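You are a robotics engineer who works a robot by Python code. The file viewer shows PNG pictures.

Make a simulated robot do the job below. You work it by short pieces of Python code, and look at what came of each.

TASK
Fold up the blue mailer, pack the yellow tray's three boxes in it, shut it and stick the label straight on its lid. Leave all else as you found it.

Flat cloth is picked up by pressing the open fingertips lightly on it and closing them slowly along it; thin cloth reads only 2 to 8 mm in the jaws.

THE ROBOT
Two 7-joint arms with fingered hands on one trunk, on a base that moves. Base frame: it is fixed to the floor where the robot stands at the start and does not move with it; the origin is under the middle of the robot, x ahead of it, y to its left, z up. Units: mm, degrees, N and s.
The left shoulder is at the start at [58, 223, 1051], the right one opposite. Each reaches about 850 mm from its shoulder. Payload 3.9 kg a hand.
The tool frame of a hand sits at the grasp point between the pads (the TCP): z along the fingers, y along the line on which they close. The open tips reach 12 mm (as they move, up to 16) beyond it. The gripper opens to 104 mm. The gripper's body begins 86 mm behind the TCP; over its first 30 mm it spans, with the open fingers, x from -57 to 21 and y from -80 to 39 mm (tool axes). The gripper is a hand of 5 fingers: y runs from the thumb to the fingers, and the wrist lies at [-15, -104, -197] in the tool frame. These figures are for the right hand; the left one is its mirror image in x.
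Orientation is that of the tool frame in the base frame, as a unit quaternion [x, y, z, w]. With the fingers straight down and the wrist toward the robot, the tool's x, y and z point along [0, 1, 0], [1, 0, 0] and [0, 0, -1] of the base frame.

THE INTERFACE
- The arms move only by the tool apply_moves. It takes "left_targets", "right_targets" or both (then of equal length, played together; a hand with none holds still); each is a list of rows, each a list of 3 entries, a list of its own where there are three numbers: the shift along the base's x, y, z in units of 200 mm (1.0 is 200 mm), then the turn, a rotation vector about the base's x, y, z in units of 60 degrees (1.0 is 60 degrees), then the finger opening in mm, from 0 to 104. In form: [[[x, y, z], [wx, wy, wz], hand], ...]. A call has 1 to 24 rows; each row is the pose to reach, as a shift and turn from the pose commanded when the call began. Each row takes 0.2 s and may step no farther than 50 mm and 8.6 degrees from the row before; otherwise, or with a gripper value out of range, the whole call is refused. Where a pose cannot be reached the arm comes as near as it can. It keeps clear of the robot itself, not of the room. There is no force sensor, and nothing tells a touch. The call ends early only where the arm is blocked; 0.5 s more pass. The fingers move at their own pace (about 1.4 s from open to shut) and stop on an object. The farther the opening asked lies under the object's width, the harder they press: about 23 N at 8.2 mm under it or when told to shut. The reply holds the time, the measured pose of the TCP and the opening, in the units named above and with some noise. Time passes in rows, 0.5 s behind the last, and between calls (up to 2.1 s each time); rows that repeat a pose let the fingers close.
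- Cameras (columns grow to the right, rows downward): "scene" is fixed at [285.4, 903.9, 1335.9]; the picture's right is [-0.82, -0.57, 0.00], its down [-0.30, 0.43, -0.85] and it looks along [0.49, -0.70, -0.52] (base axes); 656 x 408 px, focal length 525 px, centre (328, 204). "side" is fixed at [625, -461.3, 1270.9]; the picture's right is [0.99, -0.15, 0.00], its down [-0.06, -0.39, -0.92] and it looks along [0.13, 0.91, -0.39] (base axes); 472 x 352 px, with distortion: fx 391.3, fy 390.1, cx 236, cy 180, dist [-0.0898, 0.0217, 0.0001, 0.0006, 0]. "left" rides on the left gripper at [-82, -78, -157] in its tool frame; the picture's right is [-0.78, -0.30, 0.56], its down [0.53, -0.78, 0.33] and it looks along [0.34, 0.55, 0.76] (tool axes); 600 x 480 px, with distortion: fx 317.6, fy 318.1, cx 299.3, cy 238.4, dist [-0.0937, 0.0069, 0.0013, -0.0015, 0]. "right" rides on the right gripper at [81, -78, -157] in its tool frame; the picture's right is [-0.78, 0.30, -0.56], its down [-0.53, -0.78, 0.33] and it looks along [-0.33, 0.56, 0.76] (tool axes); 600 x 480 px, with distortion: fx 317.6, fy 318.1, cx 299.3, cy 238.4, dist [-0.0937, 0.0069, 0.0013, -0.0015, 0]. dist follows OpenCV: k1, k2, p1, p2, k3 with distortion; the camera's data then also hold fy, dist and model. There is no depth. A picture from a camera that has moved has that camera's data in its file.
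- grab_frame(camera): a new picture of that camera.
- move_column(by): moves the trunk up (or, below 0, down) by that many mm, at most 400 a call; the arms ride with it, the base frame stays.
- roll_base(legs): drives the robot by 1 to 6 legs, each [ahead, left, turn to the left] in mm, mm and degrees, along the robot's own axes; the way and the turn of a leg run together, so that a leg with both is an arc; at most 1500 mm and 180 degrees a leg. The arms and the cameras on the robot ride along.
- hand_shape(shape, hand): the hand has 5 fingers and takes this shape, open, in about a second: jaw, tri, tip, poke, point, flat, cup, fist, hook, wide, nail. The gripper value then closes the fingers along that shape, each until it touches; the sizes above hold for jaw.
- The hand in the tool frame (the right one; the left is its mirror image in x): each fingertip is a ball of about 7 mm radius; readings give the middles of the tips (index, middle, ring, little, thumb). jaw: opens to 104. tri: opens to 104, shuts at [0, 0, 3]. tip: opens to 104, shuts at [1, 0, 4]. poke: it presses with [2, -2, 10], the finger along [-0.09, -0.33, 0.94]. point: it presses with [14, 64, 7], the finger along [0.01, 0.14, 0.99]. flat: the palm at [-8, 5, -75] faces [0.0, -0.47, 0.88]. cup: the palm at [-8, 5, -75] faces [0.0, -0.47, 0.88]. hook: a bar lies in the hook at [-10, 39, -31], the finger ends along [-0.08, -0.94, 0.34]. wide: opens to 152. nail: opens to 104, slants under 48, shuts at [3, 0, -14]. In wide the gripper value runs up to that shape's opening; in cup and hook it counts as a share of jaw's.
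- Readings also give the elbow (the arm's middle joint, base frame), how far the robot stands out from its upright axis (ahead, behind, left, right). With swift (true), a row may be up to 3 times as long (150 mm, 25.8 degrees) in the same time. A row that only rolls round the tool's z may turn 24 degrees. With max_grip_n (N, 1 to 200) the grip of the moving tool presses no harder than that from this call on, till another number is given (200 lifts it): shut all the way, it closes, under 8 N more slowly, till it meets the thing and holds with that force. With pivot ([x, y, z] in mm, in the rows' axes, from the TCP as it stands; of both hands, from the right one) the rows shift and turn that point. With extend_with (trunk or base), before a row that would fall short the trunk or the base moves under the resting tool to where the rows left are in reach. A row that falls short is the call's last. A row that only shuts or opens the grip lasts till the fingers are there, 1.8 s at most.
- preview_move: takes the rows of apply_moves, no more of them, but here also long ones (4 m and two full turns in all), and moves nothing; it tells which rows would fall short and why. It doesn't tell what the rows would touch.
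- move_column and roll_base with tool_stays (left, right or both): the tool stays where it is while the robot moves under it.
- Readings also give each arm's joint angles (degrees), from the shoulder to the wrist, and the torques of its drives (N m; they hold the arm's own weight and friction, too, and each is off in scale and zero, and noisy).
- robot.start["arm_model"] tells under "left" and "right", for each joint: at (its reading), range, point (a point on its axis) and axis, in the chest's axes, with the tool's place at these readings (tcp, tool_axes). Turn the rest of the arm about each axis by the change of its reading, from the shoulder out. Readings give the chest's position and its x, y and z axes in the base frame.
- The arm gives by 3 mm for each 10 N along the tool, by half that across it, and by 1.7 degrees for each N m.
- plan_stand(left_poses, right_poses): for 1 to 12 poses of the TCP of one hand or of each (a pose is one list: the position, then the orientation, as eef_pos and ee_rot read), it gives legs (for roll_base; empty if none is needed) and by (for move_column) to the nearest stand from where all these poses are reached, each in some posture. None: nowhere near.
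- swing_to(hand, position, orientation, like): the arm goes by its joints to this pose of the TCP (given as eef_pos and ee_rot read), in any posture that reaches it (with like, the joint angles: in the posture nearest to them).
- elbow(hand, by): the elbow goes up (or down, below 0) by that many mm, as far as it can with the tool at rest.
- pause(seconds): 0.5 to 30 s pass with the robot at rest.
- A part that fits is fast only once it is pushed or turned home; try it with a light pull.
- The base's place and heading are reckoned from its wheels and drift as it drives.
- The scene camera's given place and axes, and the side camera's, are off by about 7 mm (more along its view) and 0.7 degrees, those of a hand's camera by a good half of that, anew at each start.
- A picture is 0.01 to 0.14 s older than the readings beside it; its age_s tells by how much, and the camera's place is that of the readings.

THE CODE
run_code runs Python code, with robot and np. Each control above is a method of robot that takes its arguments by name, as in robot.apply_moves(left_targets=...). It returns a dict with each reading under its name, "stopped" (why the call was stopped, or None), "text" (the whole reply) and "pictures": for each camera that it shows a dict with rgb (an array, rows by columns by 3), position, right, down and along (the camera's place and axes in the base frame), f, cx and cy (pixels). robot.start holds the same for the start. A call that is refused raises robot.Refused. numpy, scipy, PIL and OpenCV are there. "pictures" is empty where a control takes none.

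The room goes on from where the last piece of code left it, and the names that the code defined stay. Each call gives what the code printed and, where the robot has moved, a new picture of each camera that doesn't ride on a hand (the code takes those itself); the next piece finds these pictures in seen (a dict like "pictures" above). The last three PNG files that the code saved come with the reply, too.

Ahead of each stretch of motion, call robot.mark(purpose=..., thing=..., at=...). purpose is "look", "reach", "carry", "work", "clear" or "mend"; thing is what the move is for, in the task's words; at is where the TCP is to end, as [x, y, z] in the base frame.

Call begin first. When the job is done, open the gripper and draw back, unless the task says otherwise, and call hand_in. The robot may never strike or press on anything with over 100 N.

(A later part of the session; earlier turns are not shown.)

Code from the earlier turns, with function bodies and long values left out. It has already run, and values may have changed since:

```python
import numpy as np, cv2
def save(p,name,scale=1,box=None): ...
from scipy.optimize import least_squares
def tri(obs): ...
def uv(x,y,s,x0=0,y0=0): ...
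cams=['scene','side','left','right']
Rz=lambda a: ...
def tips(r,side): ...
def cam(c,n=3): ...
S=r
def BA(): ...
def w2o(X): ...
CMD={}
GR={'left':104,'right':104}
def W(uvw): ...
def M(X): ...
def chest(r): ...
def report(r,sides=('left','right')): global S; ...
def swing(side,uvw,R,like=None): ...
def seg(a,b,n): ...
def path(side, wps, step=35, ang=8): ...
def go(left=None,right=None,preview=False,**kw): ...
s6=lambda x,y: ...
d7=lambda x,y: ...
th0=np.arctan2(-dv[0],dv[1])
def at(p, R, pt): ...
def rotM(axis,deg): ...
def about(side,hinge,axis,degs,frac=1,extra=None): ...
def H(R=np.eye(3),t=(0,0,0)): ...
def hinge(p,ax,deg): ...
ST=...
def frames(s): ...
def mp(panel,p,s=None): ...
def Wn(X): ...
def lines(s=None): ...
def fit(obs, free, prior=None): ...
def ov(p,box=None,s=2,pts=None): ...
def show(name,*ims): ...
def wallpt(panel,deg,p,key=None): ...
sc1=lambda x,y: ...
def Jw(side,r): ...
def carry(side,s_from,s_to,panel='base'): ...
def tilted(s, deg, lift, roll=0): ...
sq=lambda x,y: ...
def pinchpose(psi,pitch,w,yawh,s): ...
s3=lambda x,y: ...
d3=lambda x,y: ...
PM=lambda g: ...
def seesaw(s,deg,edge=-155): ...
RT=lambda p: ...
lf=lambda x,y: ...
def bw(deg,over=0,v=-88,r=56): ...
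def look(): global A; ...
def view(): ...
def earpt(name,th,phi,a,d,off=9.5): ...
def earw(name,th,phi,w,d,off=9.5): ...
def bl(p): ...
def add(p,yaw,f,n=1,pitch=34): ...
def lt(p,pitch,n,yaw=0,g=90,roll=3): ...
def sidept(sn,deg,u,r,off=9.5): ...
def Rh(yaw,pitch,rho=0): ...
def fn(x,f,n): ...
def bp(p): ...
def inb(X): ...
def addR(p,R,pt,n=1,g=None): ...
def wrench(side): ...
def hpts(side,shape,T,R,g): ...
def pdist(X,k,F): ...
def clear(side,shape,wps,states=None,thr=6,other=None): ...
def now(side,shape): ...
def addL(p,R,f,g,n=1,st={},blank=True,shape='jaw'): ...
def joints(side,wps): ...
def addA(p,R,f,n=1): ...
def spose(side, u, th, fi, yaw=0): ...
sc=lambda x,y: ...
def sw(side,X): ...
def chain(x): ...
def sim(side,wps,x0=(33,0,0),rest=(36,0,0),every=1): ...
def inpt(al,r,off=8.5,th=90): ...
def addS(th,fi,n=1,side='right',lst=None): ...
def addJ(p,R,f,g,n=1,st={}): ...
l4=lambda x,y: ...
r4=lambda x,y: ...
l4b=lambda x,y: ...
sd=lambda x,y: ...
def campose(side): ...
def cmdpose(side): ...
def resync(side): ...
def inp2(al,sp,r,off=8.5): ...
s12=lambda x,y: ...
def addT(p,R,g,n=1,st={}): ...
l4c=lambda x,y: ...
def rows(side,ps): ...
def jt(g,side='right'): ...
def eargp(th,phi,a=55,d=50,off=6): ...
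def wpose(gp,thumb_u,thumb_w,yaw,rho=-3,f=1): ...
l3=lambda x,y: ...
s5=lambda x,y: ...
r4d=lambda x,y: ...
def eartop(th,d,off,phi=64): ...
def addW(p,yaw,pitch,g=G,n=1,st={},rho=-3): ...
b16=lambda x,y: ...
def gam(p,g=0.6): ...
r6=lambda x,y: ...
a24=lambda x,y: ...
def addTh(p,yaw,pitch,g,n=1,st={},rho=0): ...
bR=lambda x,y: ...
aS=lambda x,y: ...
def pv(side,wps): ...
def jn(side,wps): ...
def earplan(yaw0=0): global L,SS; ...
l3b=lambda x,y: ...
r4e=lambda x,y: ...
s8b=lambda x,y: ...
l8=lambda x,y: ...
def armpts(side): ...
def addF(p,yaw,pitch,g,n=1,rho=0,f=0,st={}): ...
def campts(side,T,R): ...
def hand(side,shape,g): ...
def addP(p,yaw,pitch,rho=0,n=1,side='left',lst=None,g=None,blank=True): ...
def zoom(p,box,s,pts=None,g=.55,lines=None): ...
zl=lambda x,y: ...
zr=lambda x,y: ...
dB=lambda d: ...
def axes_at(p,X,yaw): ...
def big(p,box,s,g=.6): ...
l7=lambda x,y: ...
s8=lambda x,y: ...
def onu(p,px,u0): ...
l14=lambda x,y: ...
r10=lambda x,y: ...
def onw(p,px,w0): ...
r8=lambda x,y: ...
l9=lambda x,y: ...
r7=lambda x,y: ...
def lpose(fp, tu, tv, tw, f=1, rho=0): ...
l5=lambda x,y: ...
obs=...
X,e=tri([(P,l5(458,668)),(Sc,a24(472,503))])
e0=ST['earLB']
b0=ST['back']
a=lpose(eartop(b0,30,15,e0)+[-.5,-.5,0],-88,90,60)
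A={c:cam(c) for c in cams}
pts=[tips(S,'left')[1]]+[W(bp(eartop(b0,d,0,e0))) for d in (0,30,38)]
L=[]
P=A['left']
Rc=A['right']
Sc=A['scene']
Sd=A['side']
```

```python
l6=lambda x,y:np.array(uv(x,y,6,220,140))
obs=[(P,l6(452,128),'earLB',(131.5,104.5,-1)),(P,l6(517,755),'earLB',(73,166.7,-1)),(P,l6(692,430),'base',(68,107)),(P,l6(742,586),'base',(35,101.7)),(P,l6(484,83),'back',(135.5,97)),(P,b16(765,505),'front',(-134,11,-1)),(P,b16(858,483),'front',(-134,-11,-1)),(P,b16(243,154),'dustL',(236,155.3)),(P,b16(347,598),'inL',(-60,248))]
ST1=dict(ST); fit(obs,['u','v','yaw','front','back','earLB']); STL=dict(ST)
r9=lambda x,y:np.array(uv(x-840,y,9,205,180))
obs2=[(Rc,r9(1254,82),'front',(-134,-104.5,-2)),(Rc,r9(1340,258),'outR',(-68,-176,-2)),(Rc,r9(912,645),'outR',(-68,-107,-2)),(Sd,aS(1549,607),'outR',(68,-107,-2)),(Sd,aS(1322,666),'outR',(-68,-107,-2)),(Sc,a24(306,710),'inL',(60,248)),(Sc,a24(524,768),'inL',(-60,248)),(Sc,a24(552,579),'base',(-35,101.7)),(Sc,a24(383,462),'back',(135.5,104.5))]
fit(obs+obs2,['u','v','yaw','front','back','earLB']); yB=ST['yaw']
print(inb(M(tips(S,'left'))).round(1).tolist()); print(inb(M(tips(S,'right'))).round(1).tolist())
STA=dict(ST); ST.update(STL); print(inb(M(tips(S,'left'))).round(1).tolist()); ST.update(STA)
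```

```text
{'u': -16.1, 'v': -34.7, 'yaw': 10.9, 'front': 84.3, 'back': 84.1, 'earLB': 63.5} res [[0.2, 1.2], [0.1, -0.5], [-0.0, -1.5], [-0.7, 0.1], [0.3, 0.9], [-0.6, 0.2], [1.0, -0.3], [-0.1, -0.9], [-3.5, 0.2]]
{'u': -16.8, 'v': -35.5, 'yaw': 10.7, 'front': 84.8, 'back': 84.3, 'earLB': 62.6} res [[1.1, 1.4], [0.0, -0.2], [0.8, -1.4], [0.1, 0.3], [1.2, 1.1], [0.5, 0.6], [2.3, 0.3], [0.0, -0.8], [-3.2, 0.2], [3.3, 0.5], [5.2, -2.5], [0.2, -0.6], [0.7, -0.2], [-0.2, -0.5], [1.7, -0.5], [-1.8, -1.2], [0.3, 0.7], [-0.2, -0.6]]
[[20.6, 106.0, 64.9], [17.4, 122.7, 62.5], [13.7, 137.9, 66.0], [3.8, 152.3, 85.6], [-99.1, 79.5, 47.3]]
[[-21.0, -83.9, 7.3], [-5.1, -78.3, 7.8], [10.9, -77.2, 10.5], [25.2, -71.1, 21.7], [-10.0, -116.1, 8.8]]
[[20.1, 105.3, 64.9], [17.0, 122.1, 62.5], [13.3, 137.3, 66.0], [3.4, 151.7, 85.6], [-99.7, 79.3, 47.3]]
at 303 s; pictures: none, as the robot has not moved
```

```python
ST.update(STL); yB=ST['yaw']; e0=ST['earLB']; b0=ST['back']; G=120
def lfix(fp,tu,tw,g=None,f=1,rho=0,y0=12):
    g=g or G
    def mk(x):
        R=Rh(yB+x[0],x[1],rho); t=jt(g,'left'); T=at(bp(fp),R,t[f]); return T,R,inb(T+t@(Rz(th0).T@R).T)
    x=least_squares(lambda x:mk(x)[2][4,[0,2]]-[tu,tw],[y0,8],bounds=([4,-20],[45,40])).x; T,R,X=mk(x); print('yaw %.1f pitch %.1f'%tuple(x),X[[0,1,2,4]].round(1).tolist()); return T,R,g
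h=lfix(eartop(b0,29,15,e0),-83,58)
L=[(M(CMD['left'][0])+[4,0,16],None,112,1),(h[0]+[-6,0,4],h[1],G,2),h+(1,)]; nh=len(L)
for th,off,tu,tw in((b0,6,-82.5,48),(b0+1,3.5,-82.5,46),(87.5,2.5,-81,42),(90,1.5,-78,39),(91.5,1,-75,36)):
    L.append(lfix(eartop(th,29,off,e0),tu,tw)+(1,))
LL=list(L); clear('left','jaw',L,None,thr=10,other=armpts('right')); go(left=L,preview=True); joints('left',L)
```

```text
yaw 4.0 pitch 9.8 [[51.4, 101.0, 80.3], [50.6, 118.3, 79.2], [49.5, 134.5, 82.9], [-81.3, 98.3, 58.3]]
yaw 4.0 pitch 10.3 [[50.5, 101.0, 71.3], [49.6, 118.3, 70.2], [48.5, 134.5, 73.9], [-82.0, 98.3, 48.1]]
yaw 6.6 pitch 10.0 [[49.8, 101.1, 68.5], [48.2, 118.3, 67.4], [46.4, 134.4, 71.1], [-82.5, 92.3, 46.0]]
yaw 13.5 pitch 10.9 [[49.0, 101.4, 66.6], [45.3, 118.3, 65.5], [41.5, 134.0, 69.2], [-81.0, 77.0, 42.0]]
yaw 20.2 pitch 11.3 [[48.1, 101.9, 64.6], [42.5, 118.3, 63.5], [36.9, 133.5, 67.2], [-78.0, 62.6, 39.0]]
yaw 24.3 pitch 12.1 [[47.6, 102.4, 63.4], [40.9, 118.3, 62.3], [34.1, 133.0, 66.0], [-75.0, 54.2, 36.0]]
0 wp 0 {'earLB': (7.4, 'm2')}
1 wp 1 {'front': (7.4, 't2')}
2 wp 1 {'front': (2.8, 't2'), 'earLF': (4.5, 't2')}
3 wp 2 {'front': (-3.2, 't2'), 'earLF': (-0.3, 't2'), 'earLB': (7.0, 'm2')}
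4 wp 3 {'front': (-3.7, 't2'), 'earLF': (-0.5, 't2'), 'earLB': (-2.0, 'm2')}
5 wp 4 {'front': (-3.5, 't2'), 'earLF': (1.1, 't2'), 'earLB': (-4.9, 'm2')}
6 wp 5 {'front': (-5.0, 't2'), 'earLF': (8.9, 't2'), 'earLB': (-6.0, 'm2')}
7 wp 6 {'front': (-7.6, 't2'), 'earLB': (-6.0, 'm2')}
8 wp 7 {'front': (-10.0, 't2'), 'earLB': (-4.9, 'm2')}
9 rows: every row is in reach
left fingertips at the last pose, as now bent (base frame): [[665.0, 395.0, 882.0], [655.0, 409.0, 880.0], [644.0, 421.0, 884.0], [629.0, 429.0, 903.0], [569.0, 320.0, 858.0]]
0 [93, 15, -110, 118, 47, -103, 132] 0.0 [-143.  290.  350.]
1 [89, 19, -107, 120, 40, -102, 123] 0.0 [-150.  315.  329.]
2 [84, 24, -102, 121, 33, -101, 114] 0.0 [-161.  339.  304.]
3 [82, 24, -101, 120, 31, -100, 112] 0.0 [-163.  341.  295.]
4 [79, 25, -100, 120, 28, -101, 110] 0.0 [-167.  342.  277.]
5 [81, 23, -101, 118, 30, -102, 114] 0.0 [-162.  331.  284.]
6 [85, 17, -106, 114, 37, -104, 125] 0.0 [-149.  300.  305.]
7 [88, 12, -110, 110, 44, -105, 133] 0.0 [-141.  271.  322.]
8 [90, 8, -112, 107, 47, -106, 137] 0.0 [-139.  253.  329.]
at 303 s; pictures: scene, side
```

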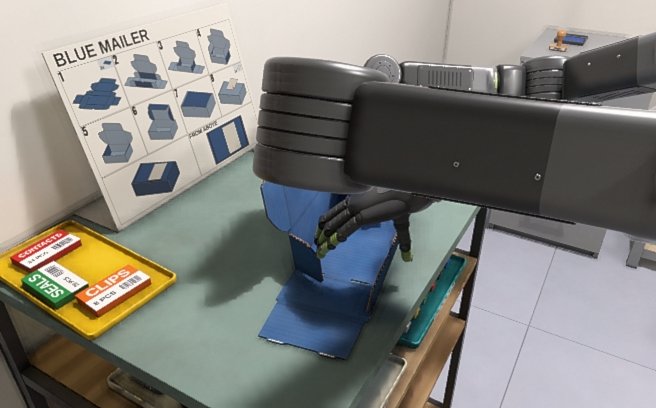

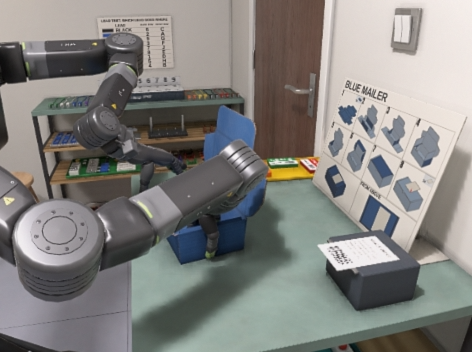

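```python
G=125
h=lfix(eartop(b0,29,15,e0),-86,58,y0=6)
L=[(M(CMD['left'][0])+[4,0,16],None,115,1),(h[0]+[-5,0,4],h[1],G,2),h+(1,)]
for th,off,tu,tw in((b0,6,-86,49),(b0+1,3.5,-87,47),(87.5,2.5,-88,45),(90,1.5,-88,43),(91.5,1,-86,42)):
    L.append(lfix(eartop(th,29,off,e0),tu,tw)+(1,))
Rr=[(M(CMD['right'][0])+[0,0,-3],None,None,2)]
robot.mark(purpose='work',thing='blue mailer: press the left back ear down to stand the back wall up',at=W(L[-1][0]).tolist())
r=go(left=L,right=Rr); print(S['left_fingertips']); print(inb(M(tips(S,'left'))).round(1).tolist()); wrench('left'); wrench('right')
ST.update(back=90); look(); P=A['left']; Rc=A['right']; Sc=A['scene']; Sd=A['side']
show('z.png',zoom(P,(220,140,360,300),6),big(Rc,(205,180,300,275),9))
```

```text
yaw 4.4 pitch 9.5 [[51.5, 100.9, 80.3], [50.6, 118.3, 79.2], [49.3, 134.2, 82.7], [-86.0, 97.1, 58.0]]
yaw 6.6 pitch 9.5 [[51.2, 101.0, 71.4], [49.6, 118.3, 70.2], [47.8, 134.1, 73.8], [-86.0, 91.8, 49.0]]
yaw 7.8 pitch 9.2 [[50.2, 101.0, 68.6], [48.2, 118.3, 67.4], [46.0, 134.1, 71.0], [-87.0, 89.1, 47.0]]
yaw 11.0 pitch 9.2 [[48.2, 101.2, 66.7], [45.3, 118.3, 65.5], [42.3, 133.9, 69.1], [-88.0, 81.5, 45.0]]
yaw 14.9 pitch 9.2 [[46.6, 101.4, 64.6], [42.5, 118.3, 63.5], [38.4, 133.7, 67.0], [-88.0, 72.4, 43.0]]
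yaw 19.1 pitch 9.1 [[46.2, 101.7, 63.4], [40.9, 118.3, 62.3], [35.6, 133.4, 65.8], [-86.0, 63.1, 42.0]]
left tcp [-52.66  46.84  52.21] err [-1.29  1.14  1.91] 0.7deg g 125.4 q [  93.   11. -112.  112.   48. -102.  135.] tq [14.74, 0.06, 5.18, -0.13, -0.2, 0.15, -0.14]
   tips [[9.2, 75.4, 67.6], [1.6, 90.6, 66.0], [-7.3, 104.9, 70.0], [-20.6, 115.6, 89.5], [-112.3, 11.3, 45.3]]
right tcp [ -11.74 -132.     10.71] err [ 2.73  1.17 10.09] 0.7deg g 23.1 q [ 58.  30. -56.  76.  92. -88. -76.] tq [6.2, 3.26, -0.76, 0.75, -1.28, -0.06, -0.23]
   tips [[-20.5, -122.7, 8.1], [-7.7, -113.0, 7.5], [7.9, -109.0, 10.2], [20.8, -100.5, 21.5], [-5.1, -151.2, 8.5]]
  >> left joints allow a turn about the tool's z of: [100.0, -50.0]
  >> right joints allow a turn about the tool's z of: [180.0, -110.0]
[[-6.5, 69.5, -3.7], [10.5, 70.3, -1.9], [27.3, 70.5, -6.0], [43.2, 67.7, -26.3], [-0.7, -69.6, -5.0]]
[[45.6, 103.4, 67.6], [41.0, 119.8, 66.0], [35.0, 135.5, 70.0], [23.9, 148.4, 89.5], [-85.8, 63.3, 45.3]]
left rot [ 0.22 -0.59  0.27] M [ 0.13 -0.35  0.16] F [-7.6  8.1  6.3]
right rot [ 0.57 -0.29 -0.24] M [ 0.33 -0.17 -0.14] F [18.5  6.3 33.6]
at 306 s; pictures: scene, side, a.png, b.png, z.png
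```

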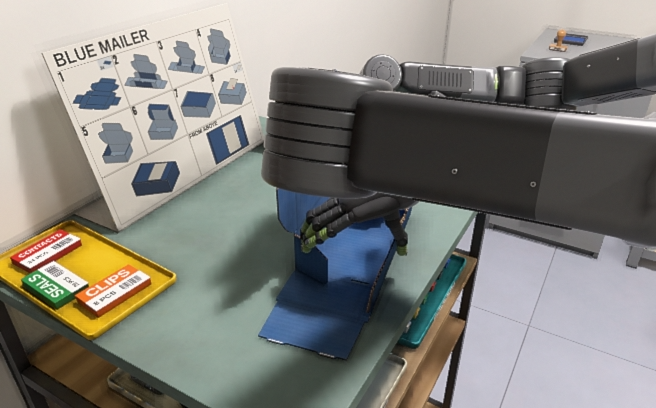

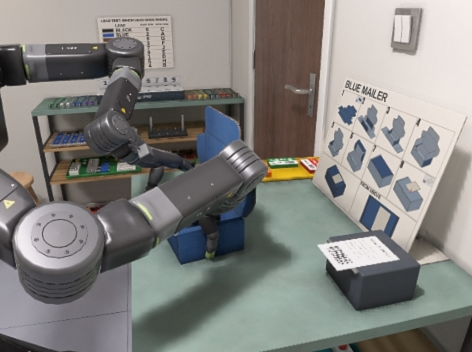

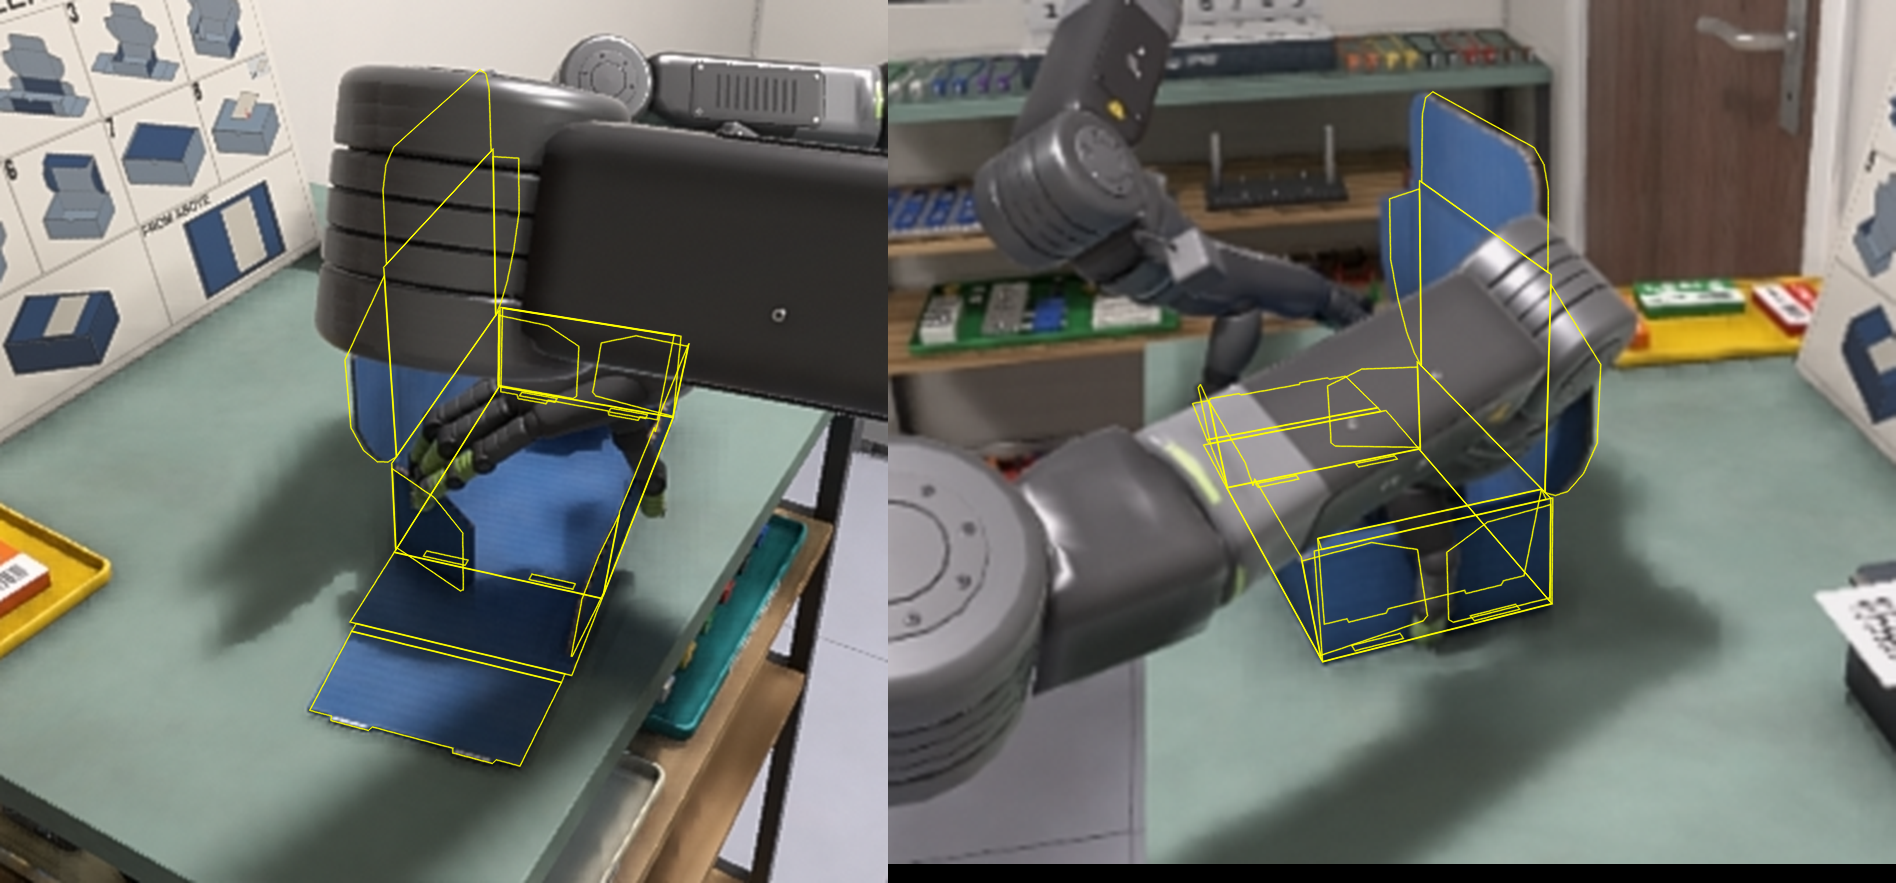

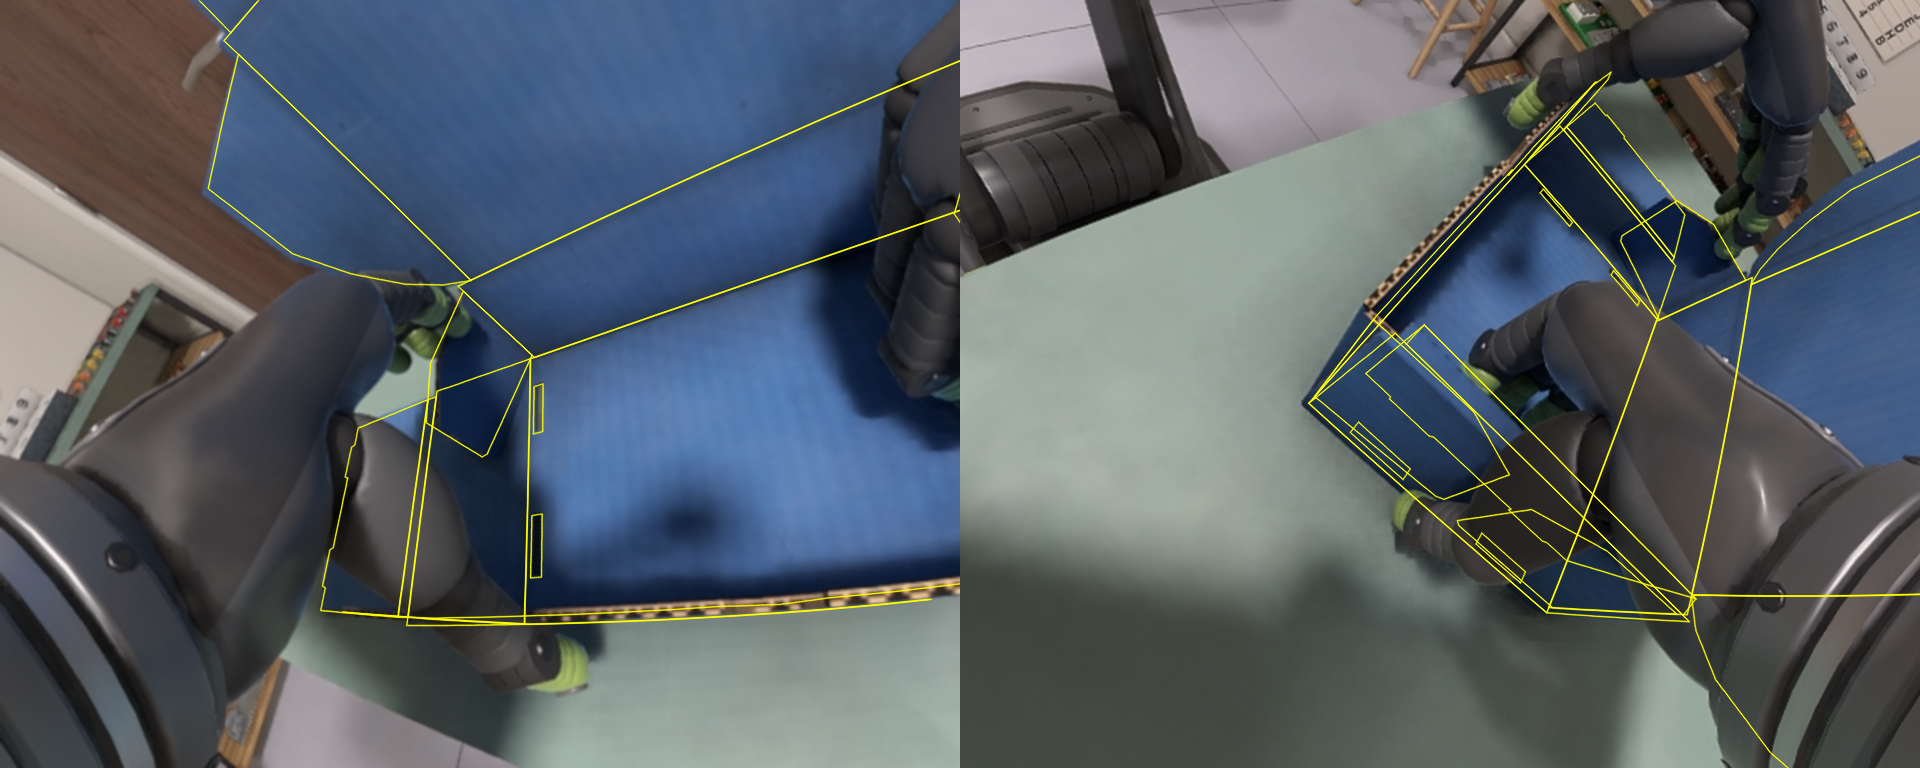

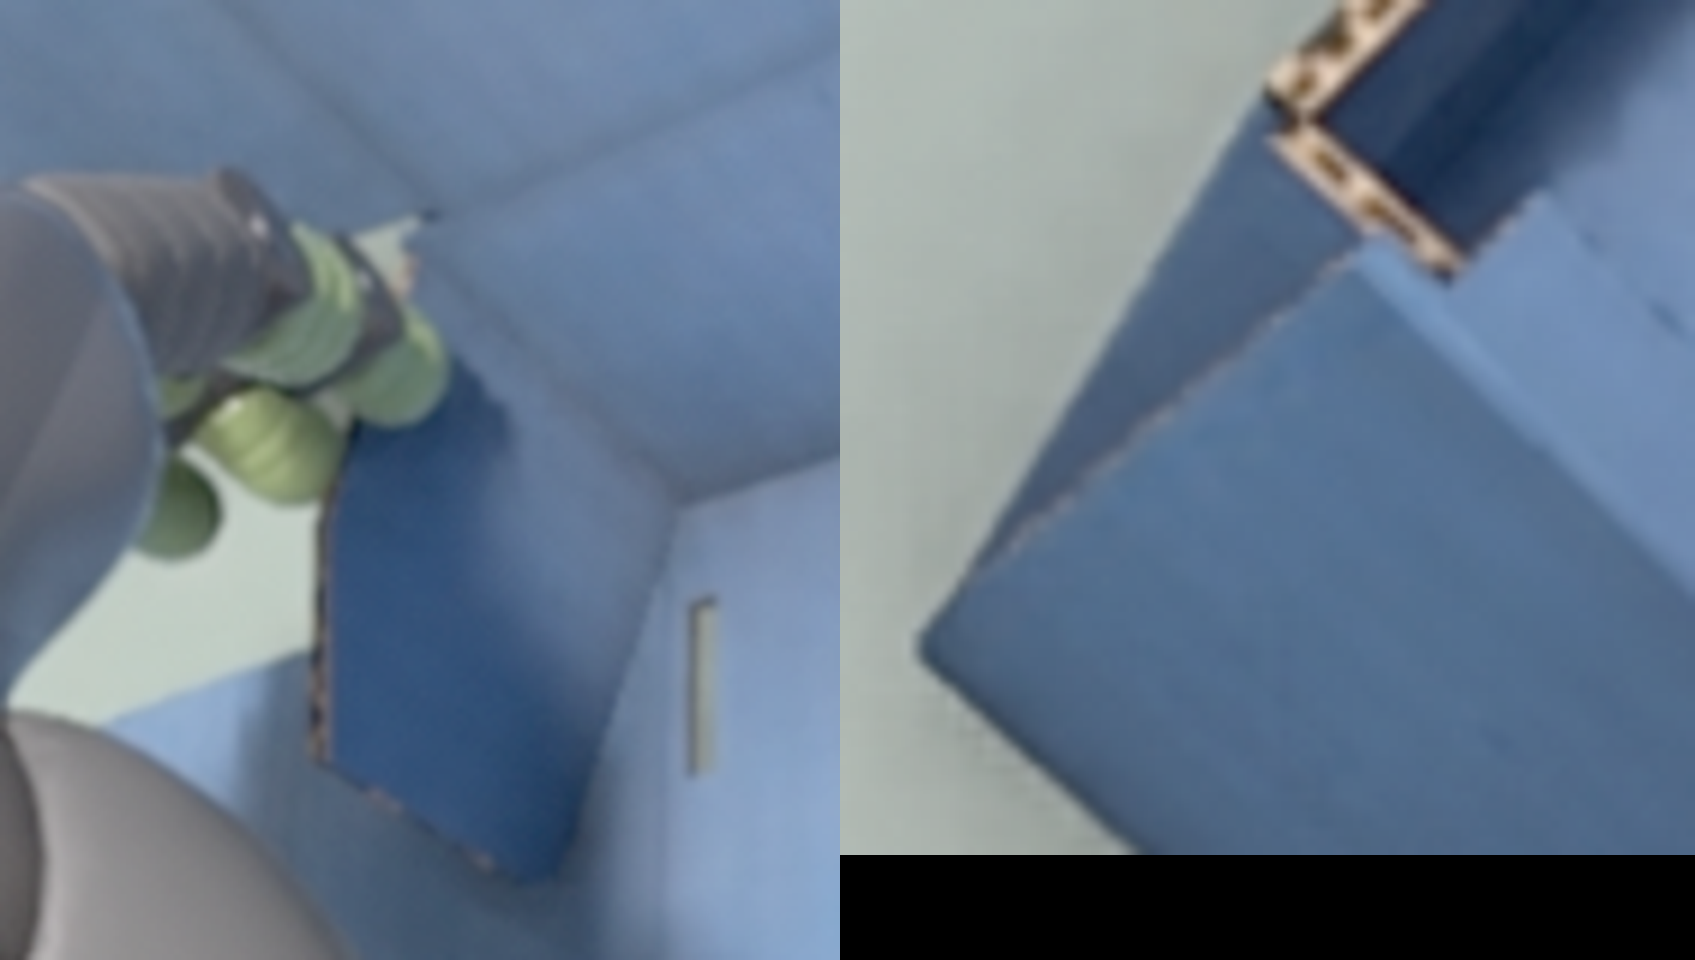

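```python
fp=eartop(91.5,29,0,e0)+[0,-0.7,0]
L=[lfix(fp,-80,39,y0=22)+(1,),lfix(fp,-76,37,y0=25)+(1,),lfix(fp,-73,35,y0=28)+(1,)]
clear('left','jaw',L,None,thr=25,other=armpts('right')); go(left=L,preview=True)
robot.mark(purpose='work',thing='blue mailer: hold the front and back walls upright',at=W(L[-1][0]).tolist())
r=go(left=L); print(S['left_fingertips']); print(inb(M(tips(S,'left'))).round(1).tolist()); wrench('left'); wrench('right')
ST.update(back=91,front=90); look(); P=A['left']; Rc=A['right']; Sc=A['scene']; Sd=A['side']
show('z.png',zoom(P,(220,140,360,300),6),big(Rc,(205,180,300,275),9))
```

```text
yaw 24.4 pitch 10.0 [[47.7, 101.6, 62.4], [40.9, 117.6, 61.3], [34.2, 132.1, 64.8], [-80.0, 51.0, 39.0]]
yaw 27.5 pitch 10.8 [[48.5, 102.0, 62.4], [40.9, 117.6, 61.3], [33.4, 131.7, 64.8], [-76.0, 44.8, 37.0]]
yaw 29.5 pitch 11.6 [[49.1, 102.3, 62.4], [40.9, 117.6, 61.3], [32.9, 131.4, 64.8], [-73.0, 40.9, 35.0]]
0 wp 0 {'front': (-6.9, 't2'), 'back': (13.3, 'i2'), 'lid': (14.4, 'i2'), 'earLB': (-7.1, 'm2'), 'dustL': (14.2, 'i2')}
1 wp 1 {'front': (-9.8, 't2'), 'back': (12.5, 'i2'), 'lid': (13.7, 'i2'), 'earLB': (-6.7, 'm2'), 'dustL': (13.4, 'i2')}
2 wp 2 {'front': (-9.5, 't2'), 'back': (11.9, 'i2'), 'lid': (13.2, 'i2'), 'earLB': (-6.7, 'm2'), 'dustL': (13.0, 'i2')}
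3 rows: every row is in reach
left fingertips at the last pose, as now bent (base frame): [[671.0, 399.0, 887.0], [660.0, 412.0, 885.0], [648.0, 423.0, 889.0], [632.0, 429.0, 908.0], [570.0, 307.0, 860.0]]
left tcp [-45.7   35.5   49.81] err [-3.68 -1.01  3.46] 0.5deg g 125.7 q [  90.    6. -111.  104.   52. -108.  140.] tq [15.38, 0.92, 5.21, -0.81, -0.54, 0.17, 0.03]
   tips [[9.8, 73.3, 67.5], [-1.2, 87.0, 65.0], [-11.2, 100.0, 69.8], [-26.7, 107.9, 89.1], [-99.1, -6.3, 39.7]]
right tcp [ -11.74 -132.     10.71] err [ 2.73  1.17 10.09] 0.7deg g 23.2 q [ 58.  30. -56.  76.  92. -88. -76.] tq [5.89, 4.18, -1.7, 2.0, -1.3, -0.14, -0.11]
   tips [[-20.5, -122.7, 8.1], [-7.7, -113.0, 7.5], [7.9, -109.0, 10.2], [20.8, -100.5, 21.5], [-5.1, -151.2, 8.5]]
  >> left joints allow a turn about the tool's z of: [110.0, -40.0]
[[-6.7, 69.0, -3.9], [10.9, 68.8, -1.4], [27.3, 70.5, -6.0], [43.2, 67.7, -26.3], [2.2, -68.4, -3.8]]
[[45.8, 101.2, 67.5], [37.5, 116.7, 65.0], [30.2, 131.4, 69.8], [16.5, 142.0, 89.1], [-76.1, 43.6, 39.7]]
left rot [-0.11 -0.08 -0.47] M [-0.06 -0.05 -0.27] F [-22.4  -5.    9.7]
right rot [ 0.57 -0.29 -0.24] M [ 0.33 -0.17 -0.14] F [18.5  6.3 33.6]
at 307 s; pictures: scene, side, a.png, b.png, z.png
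```

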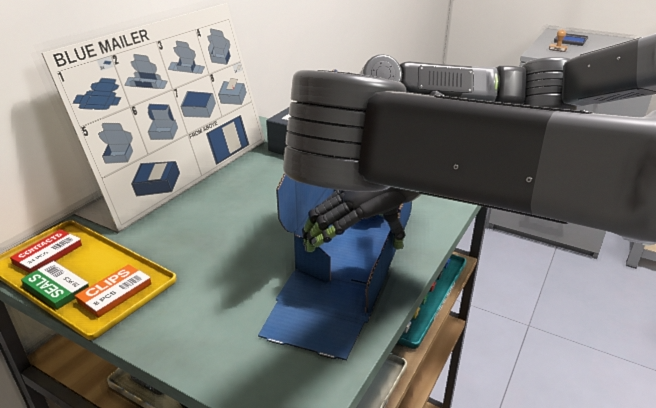

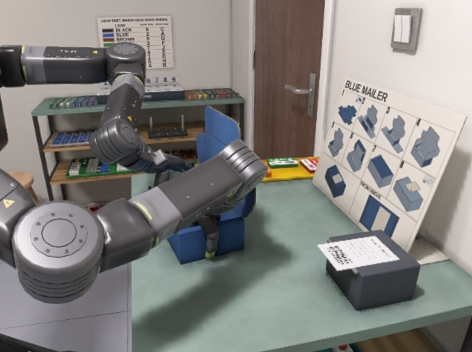

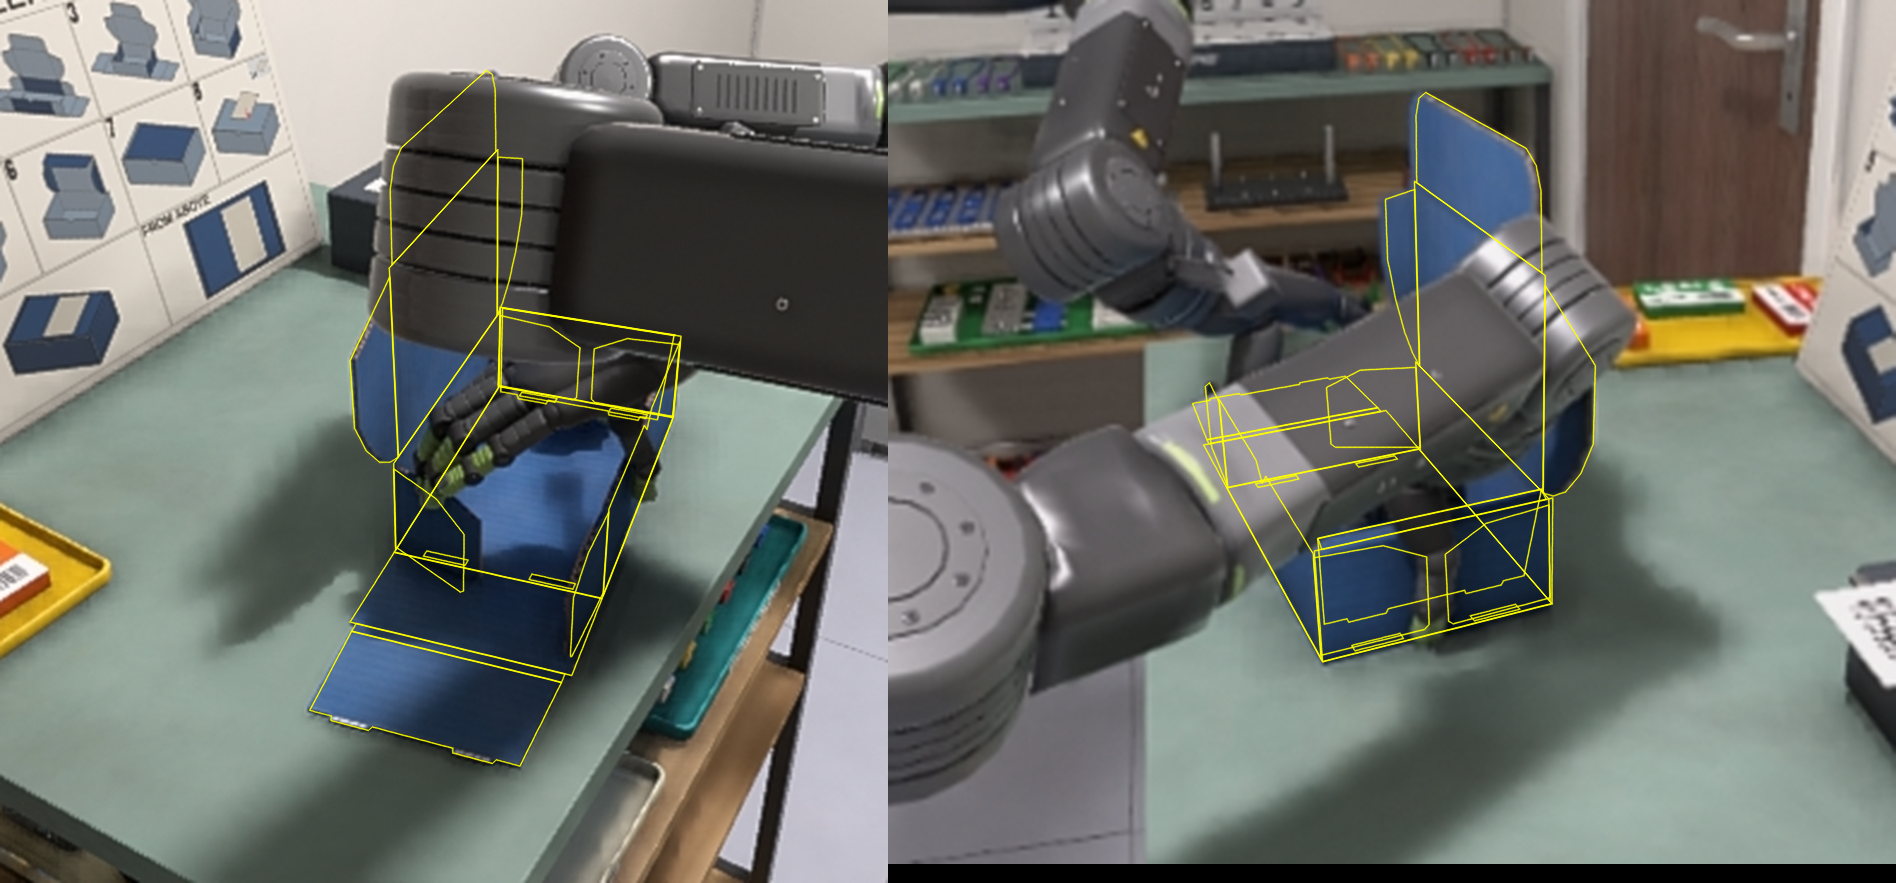

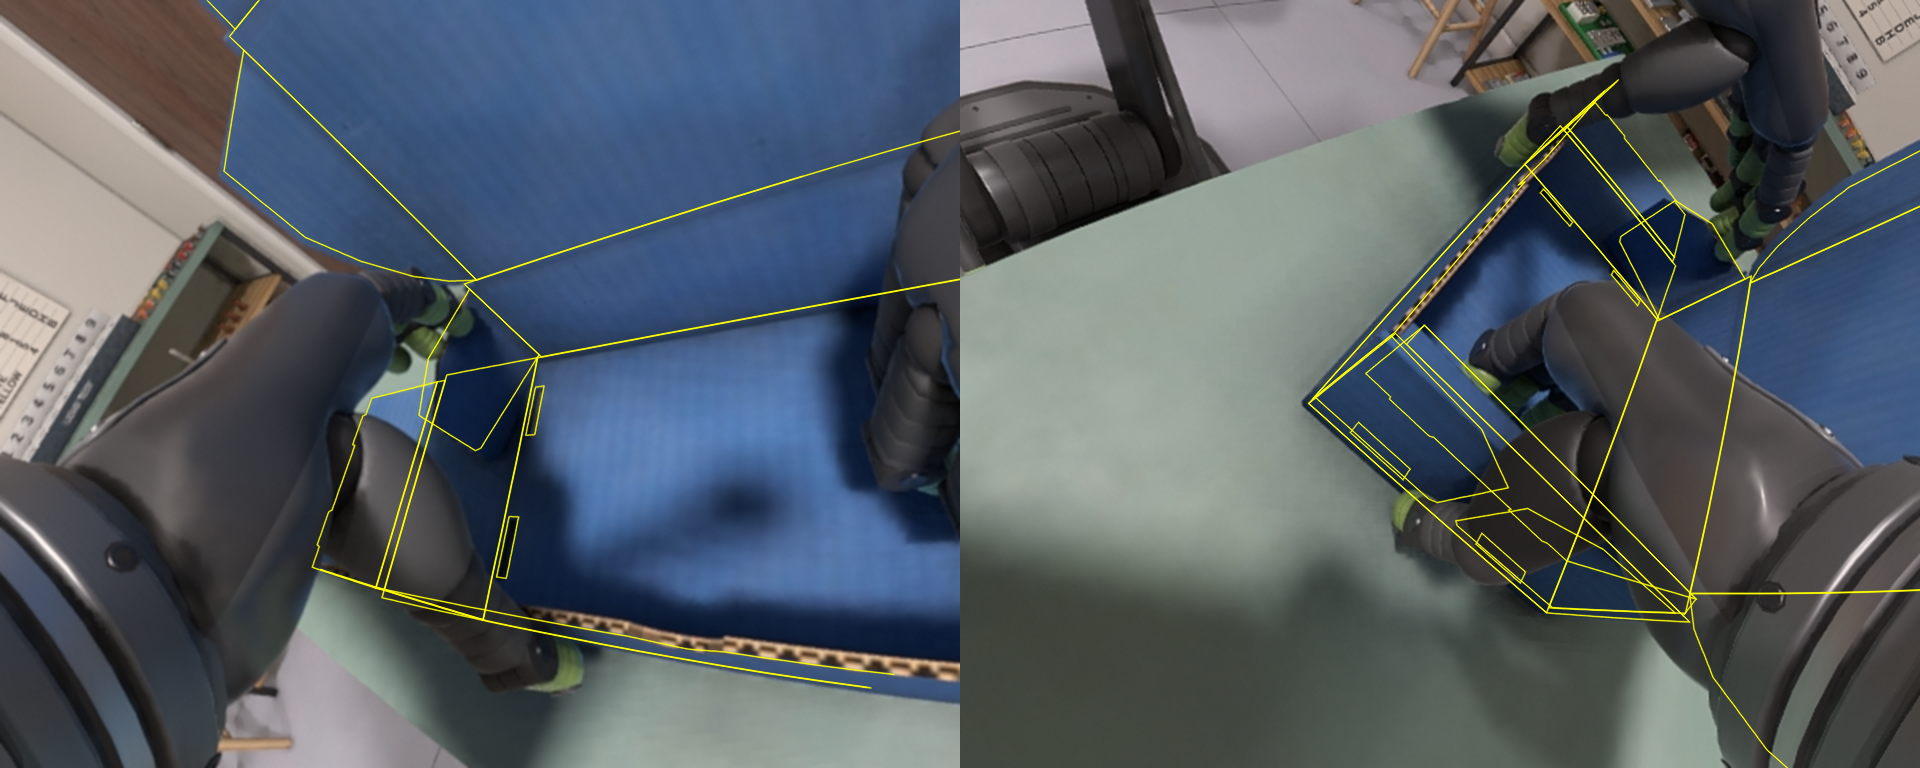

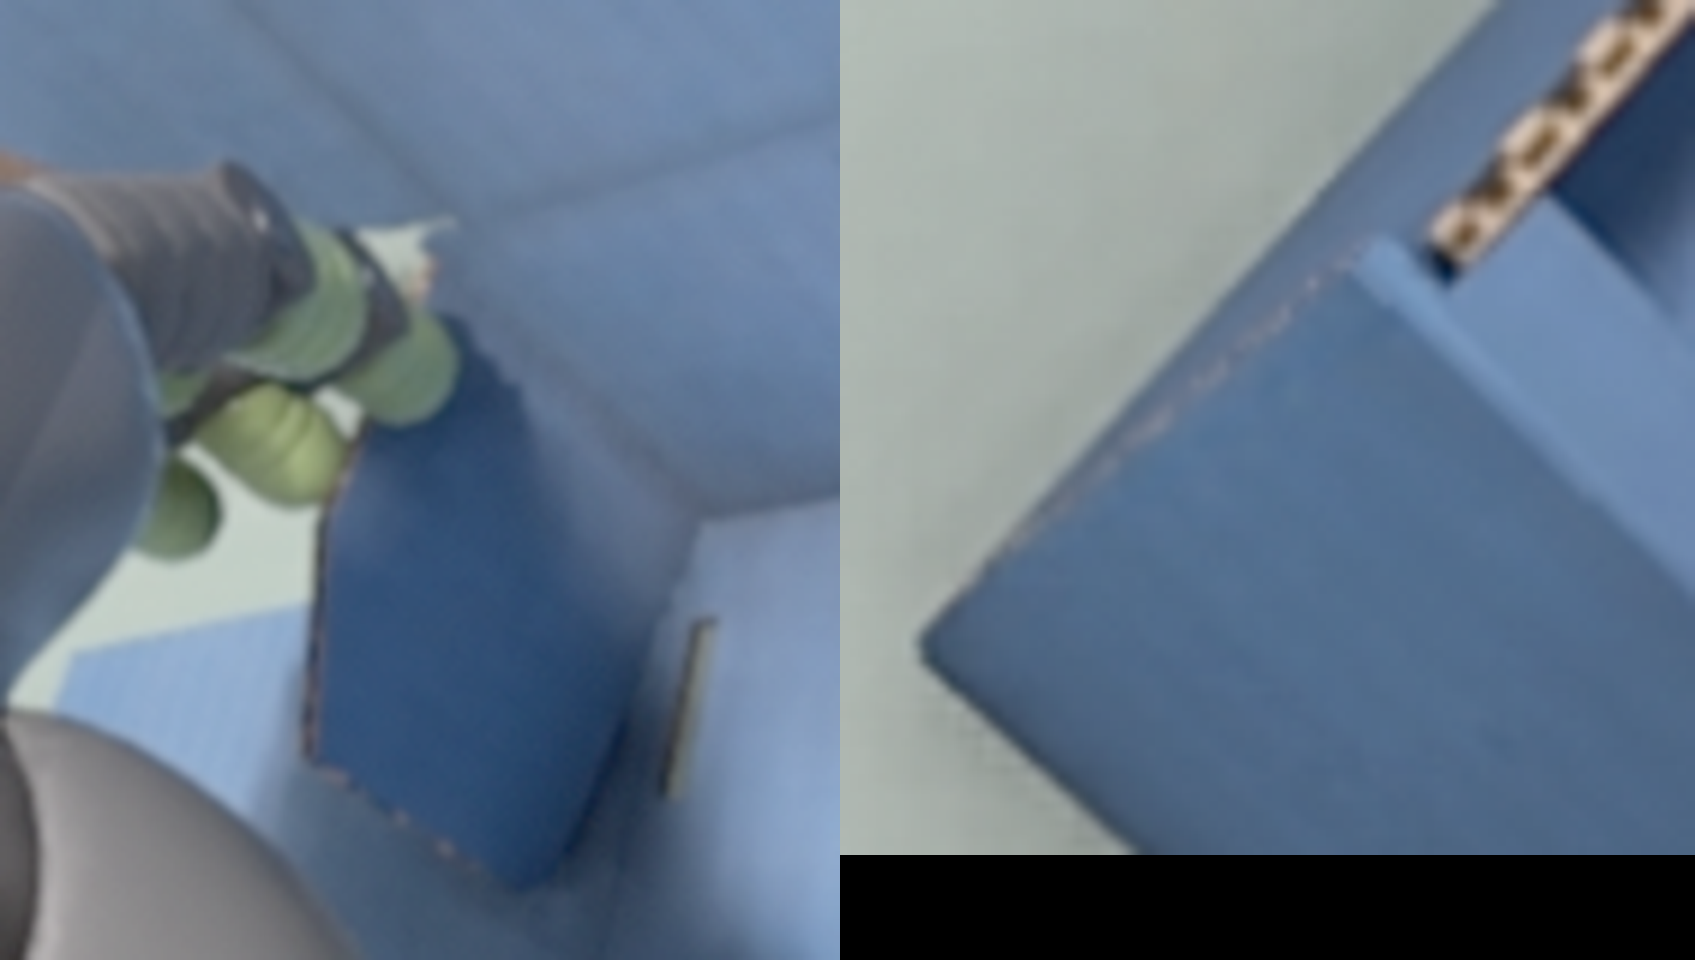

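```python
Rb=obs2[0][0]; Rn=cam('right',8)
show('z.png',big(Rb,(255,192,315,252),15),big(Rn,(255,192,315,252),15))
Sd=cam('side',10); save(zoom(Sd,(165,215,255,275),14,g=.5),'s.png')
```

```text
at 307 s; pictures: z.png, s.png
```

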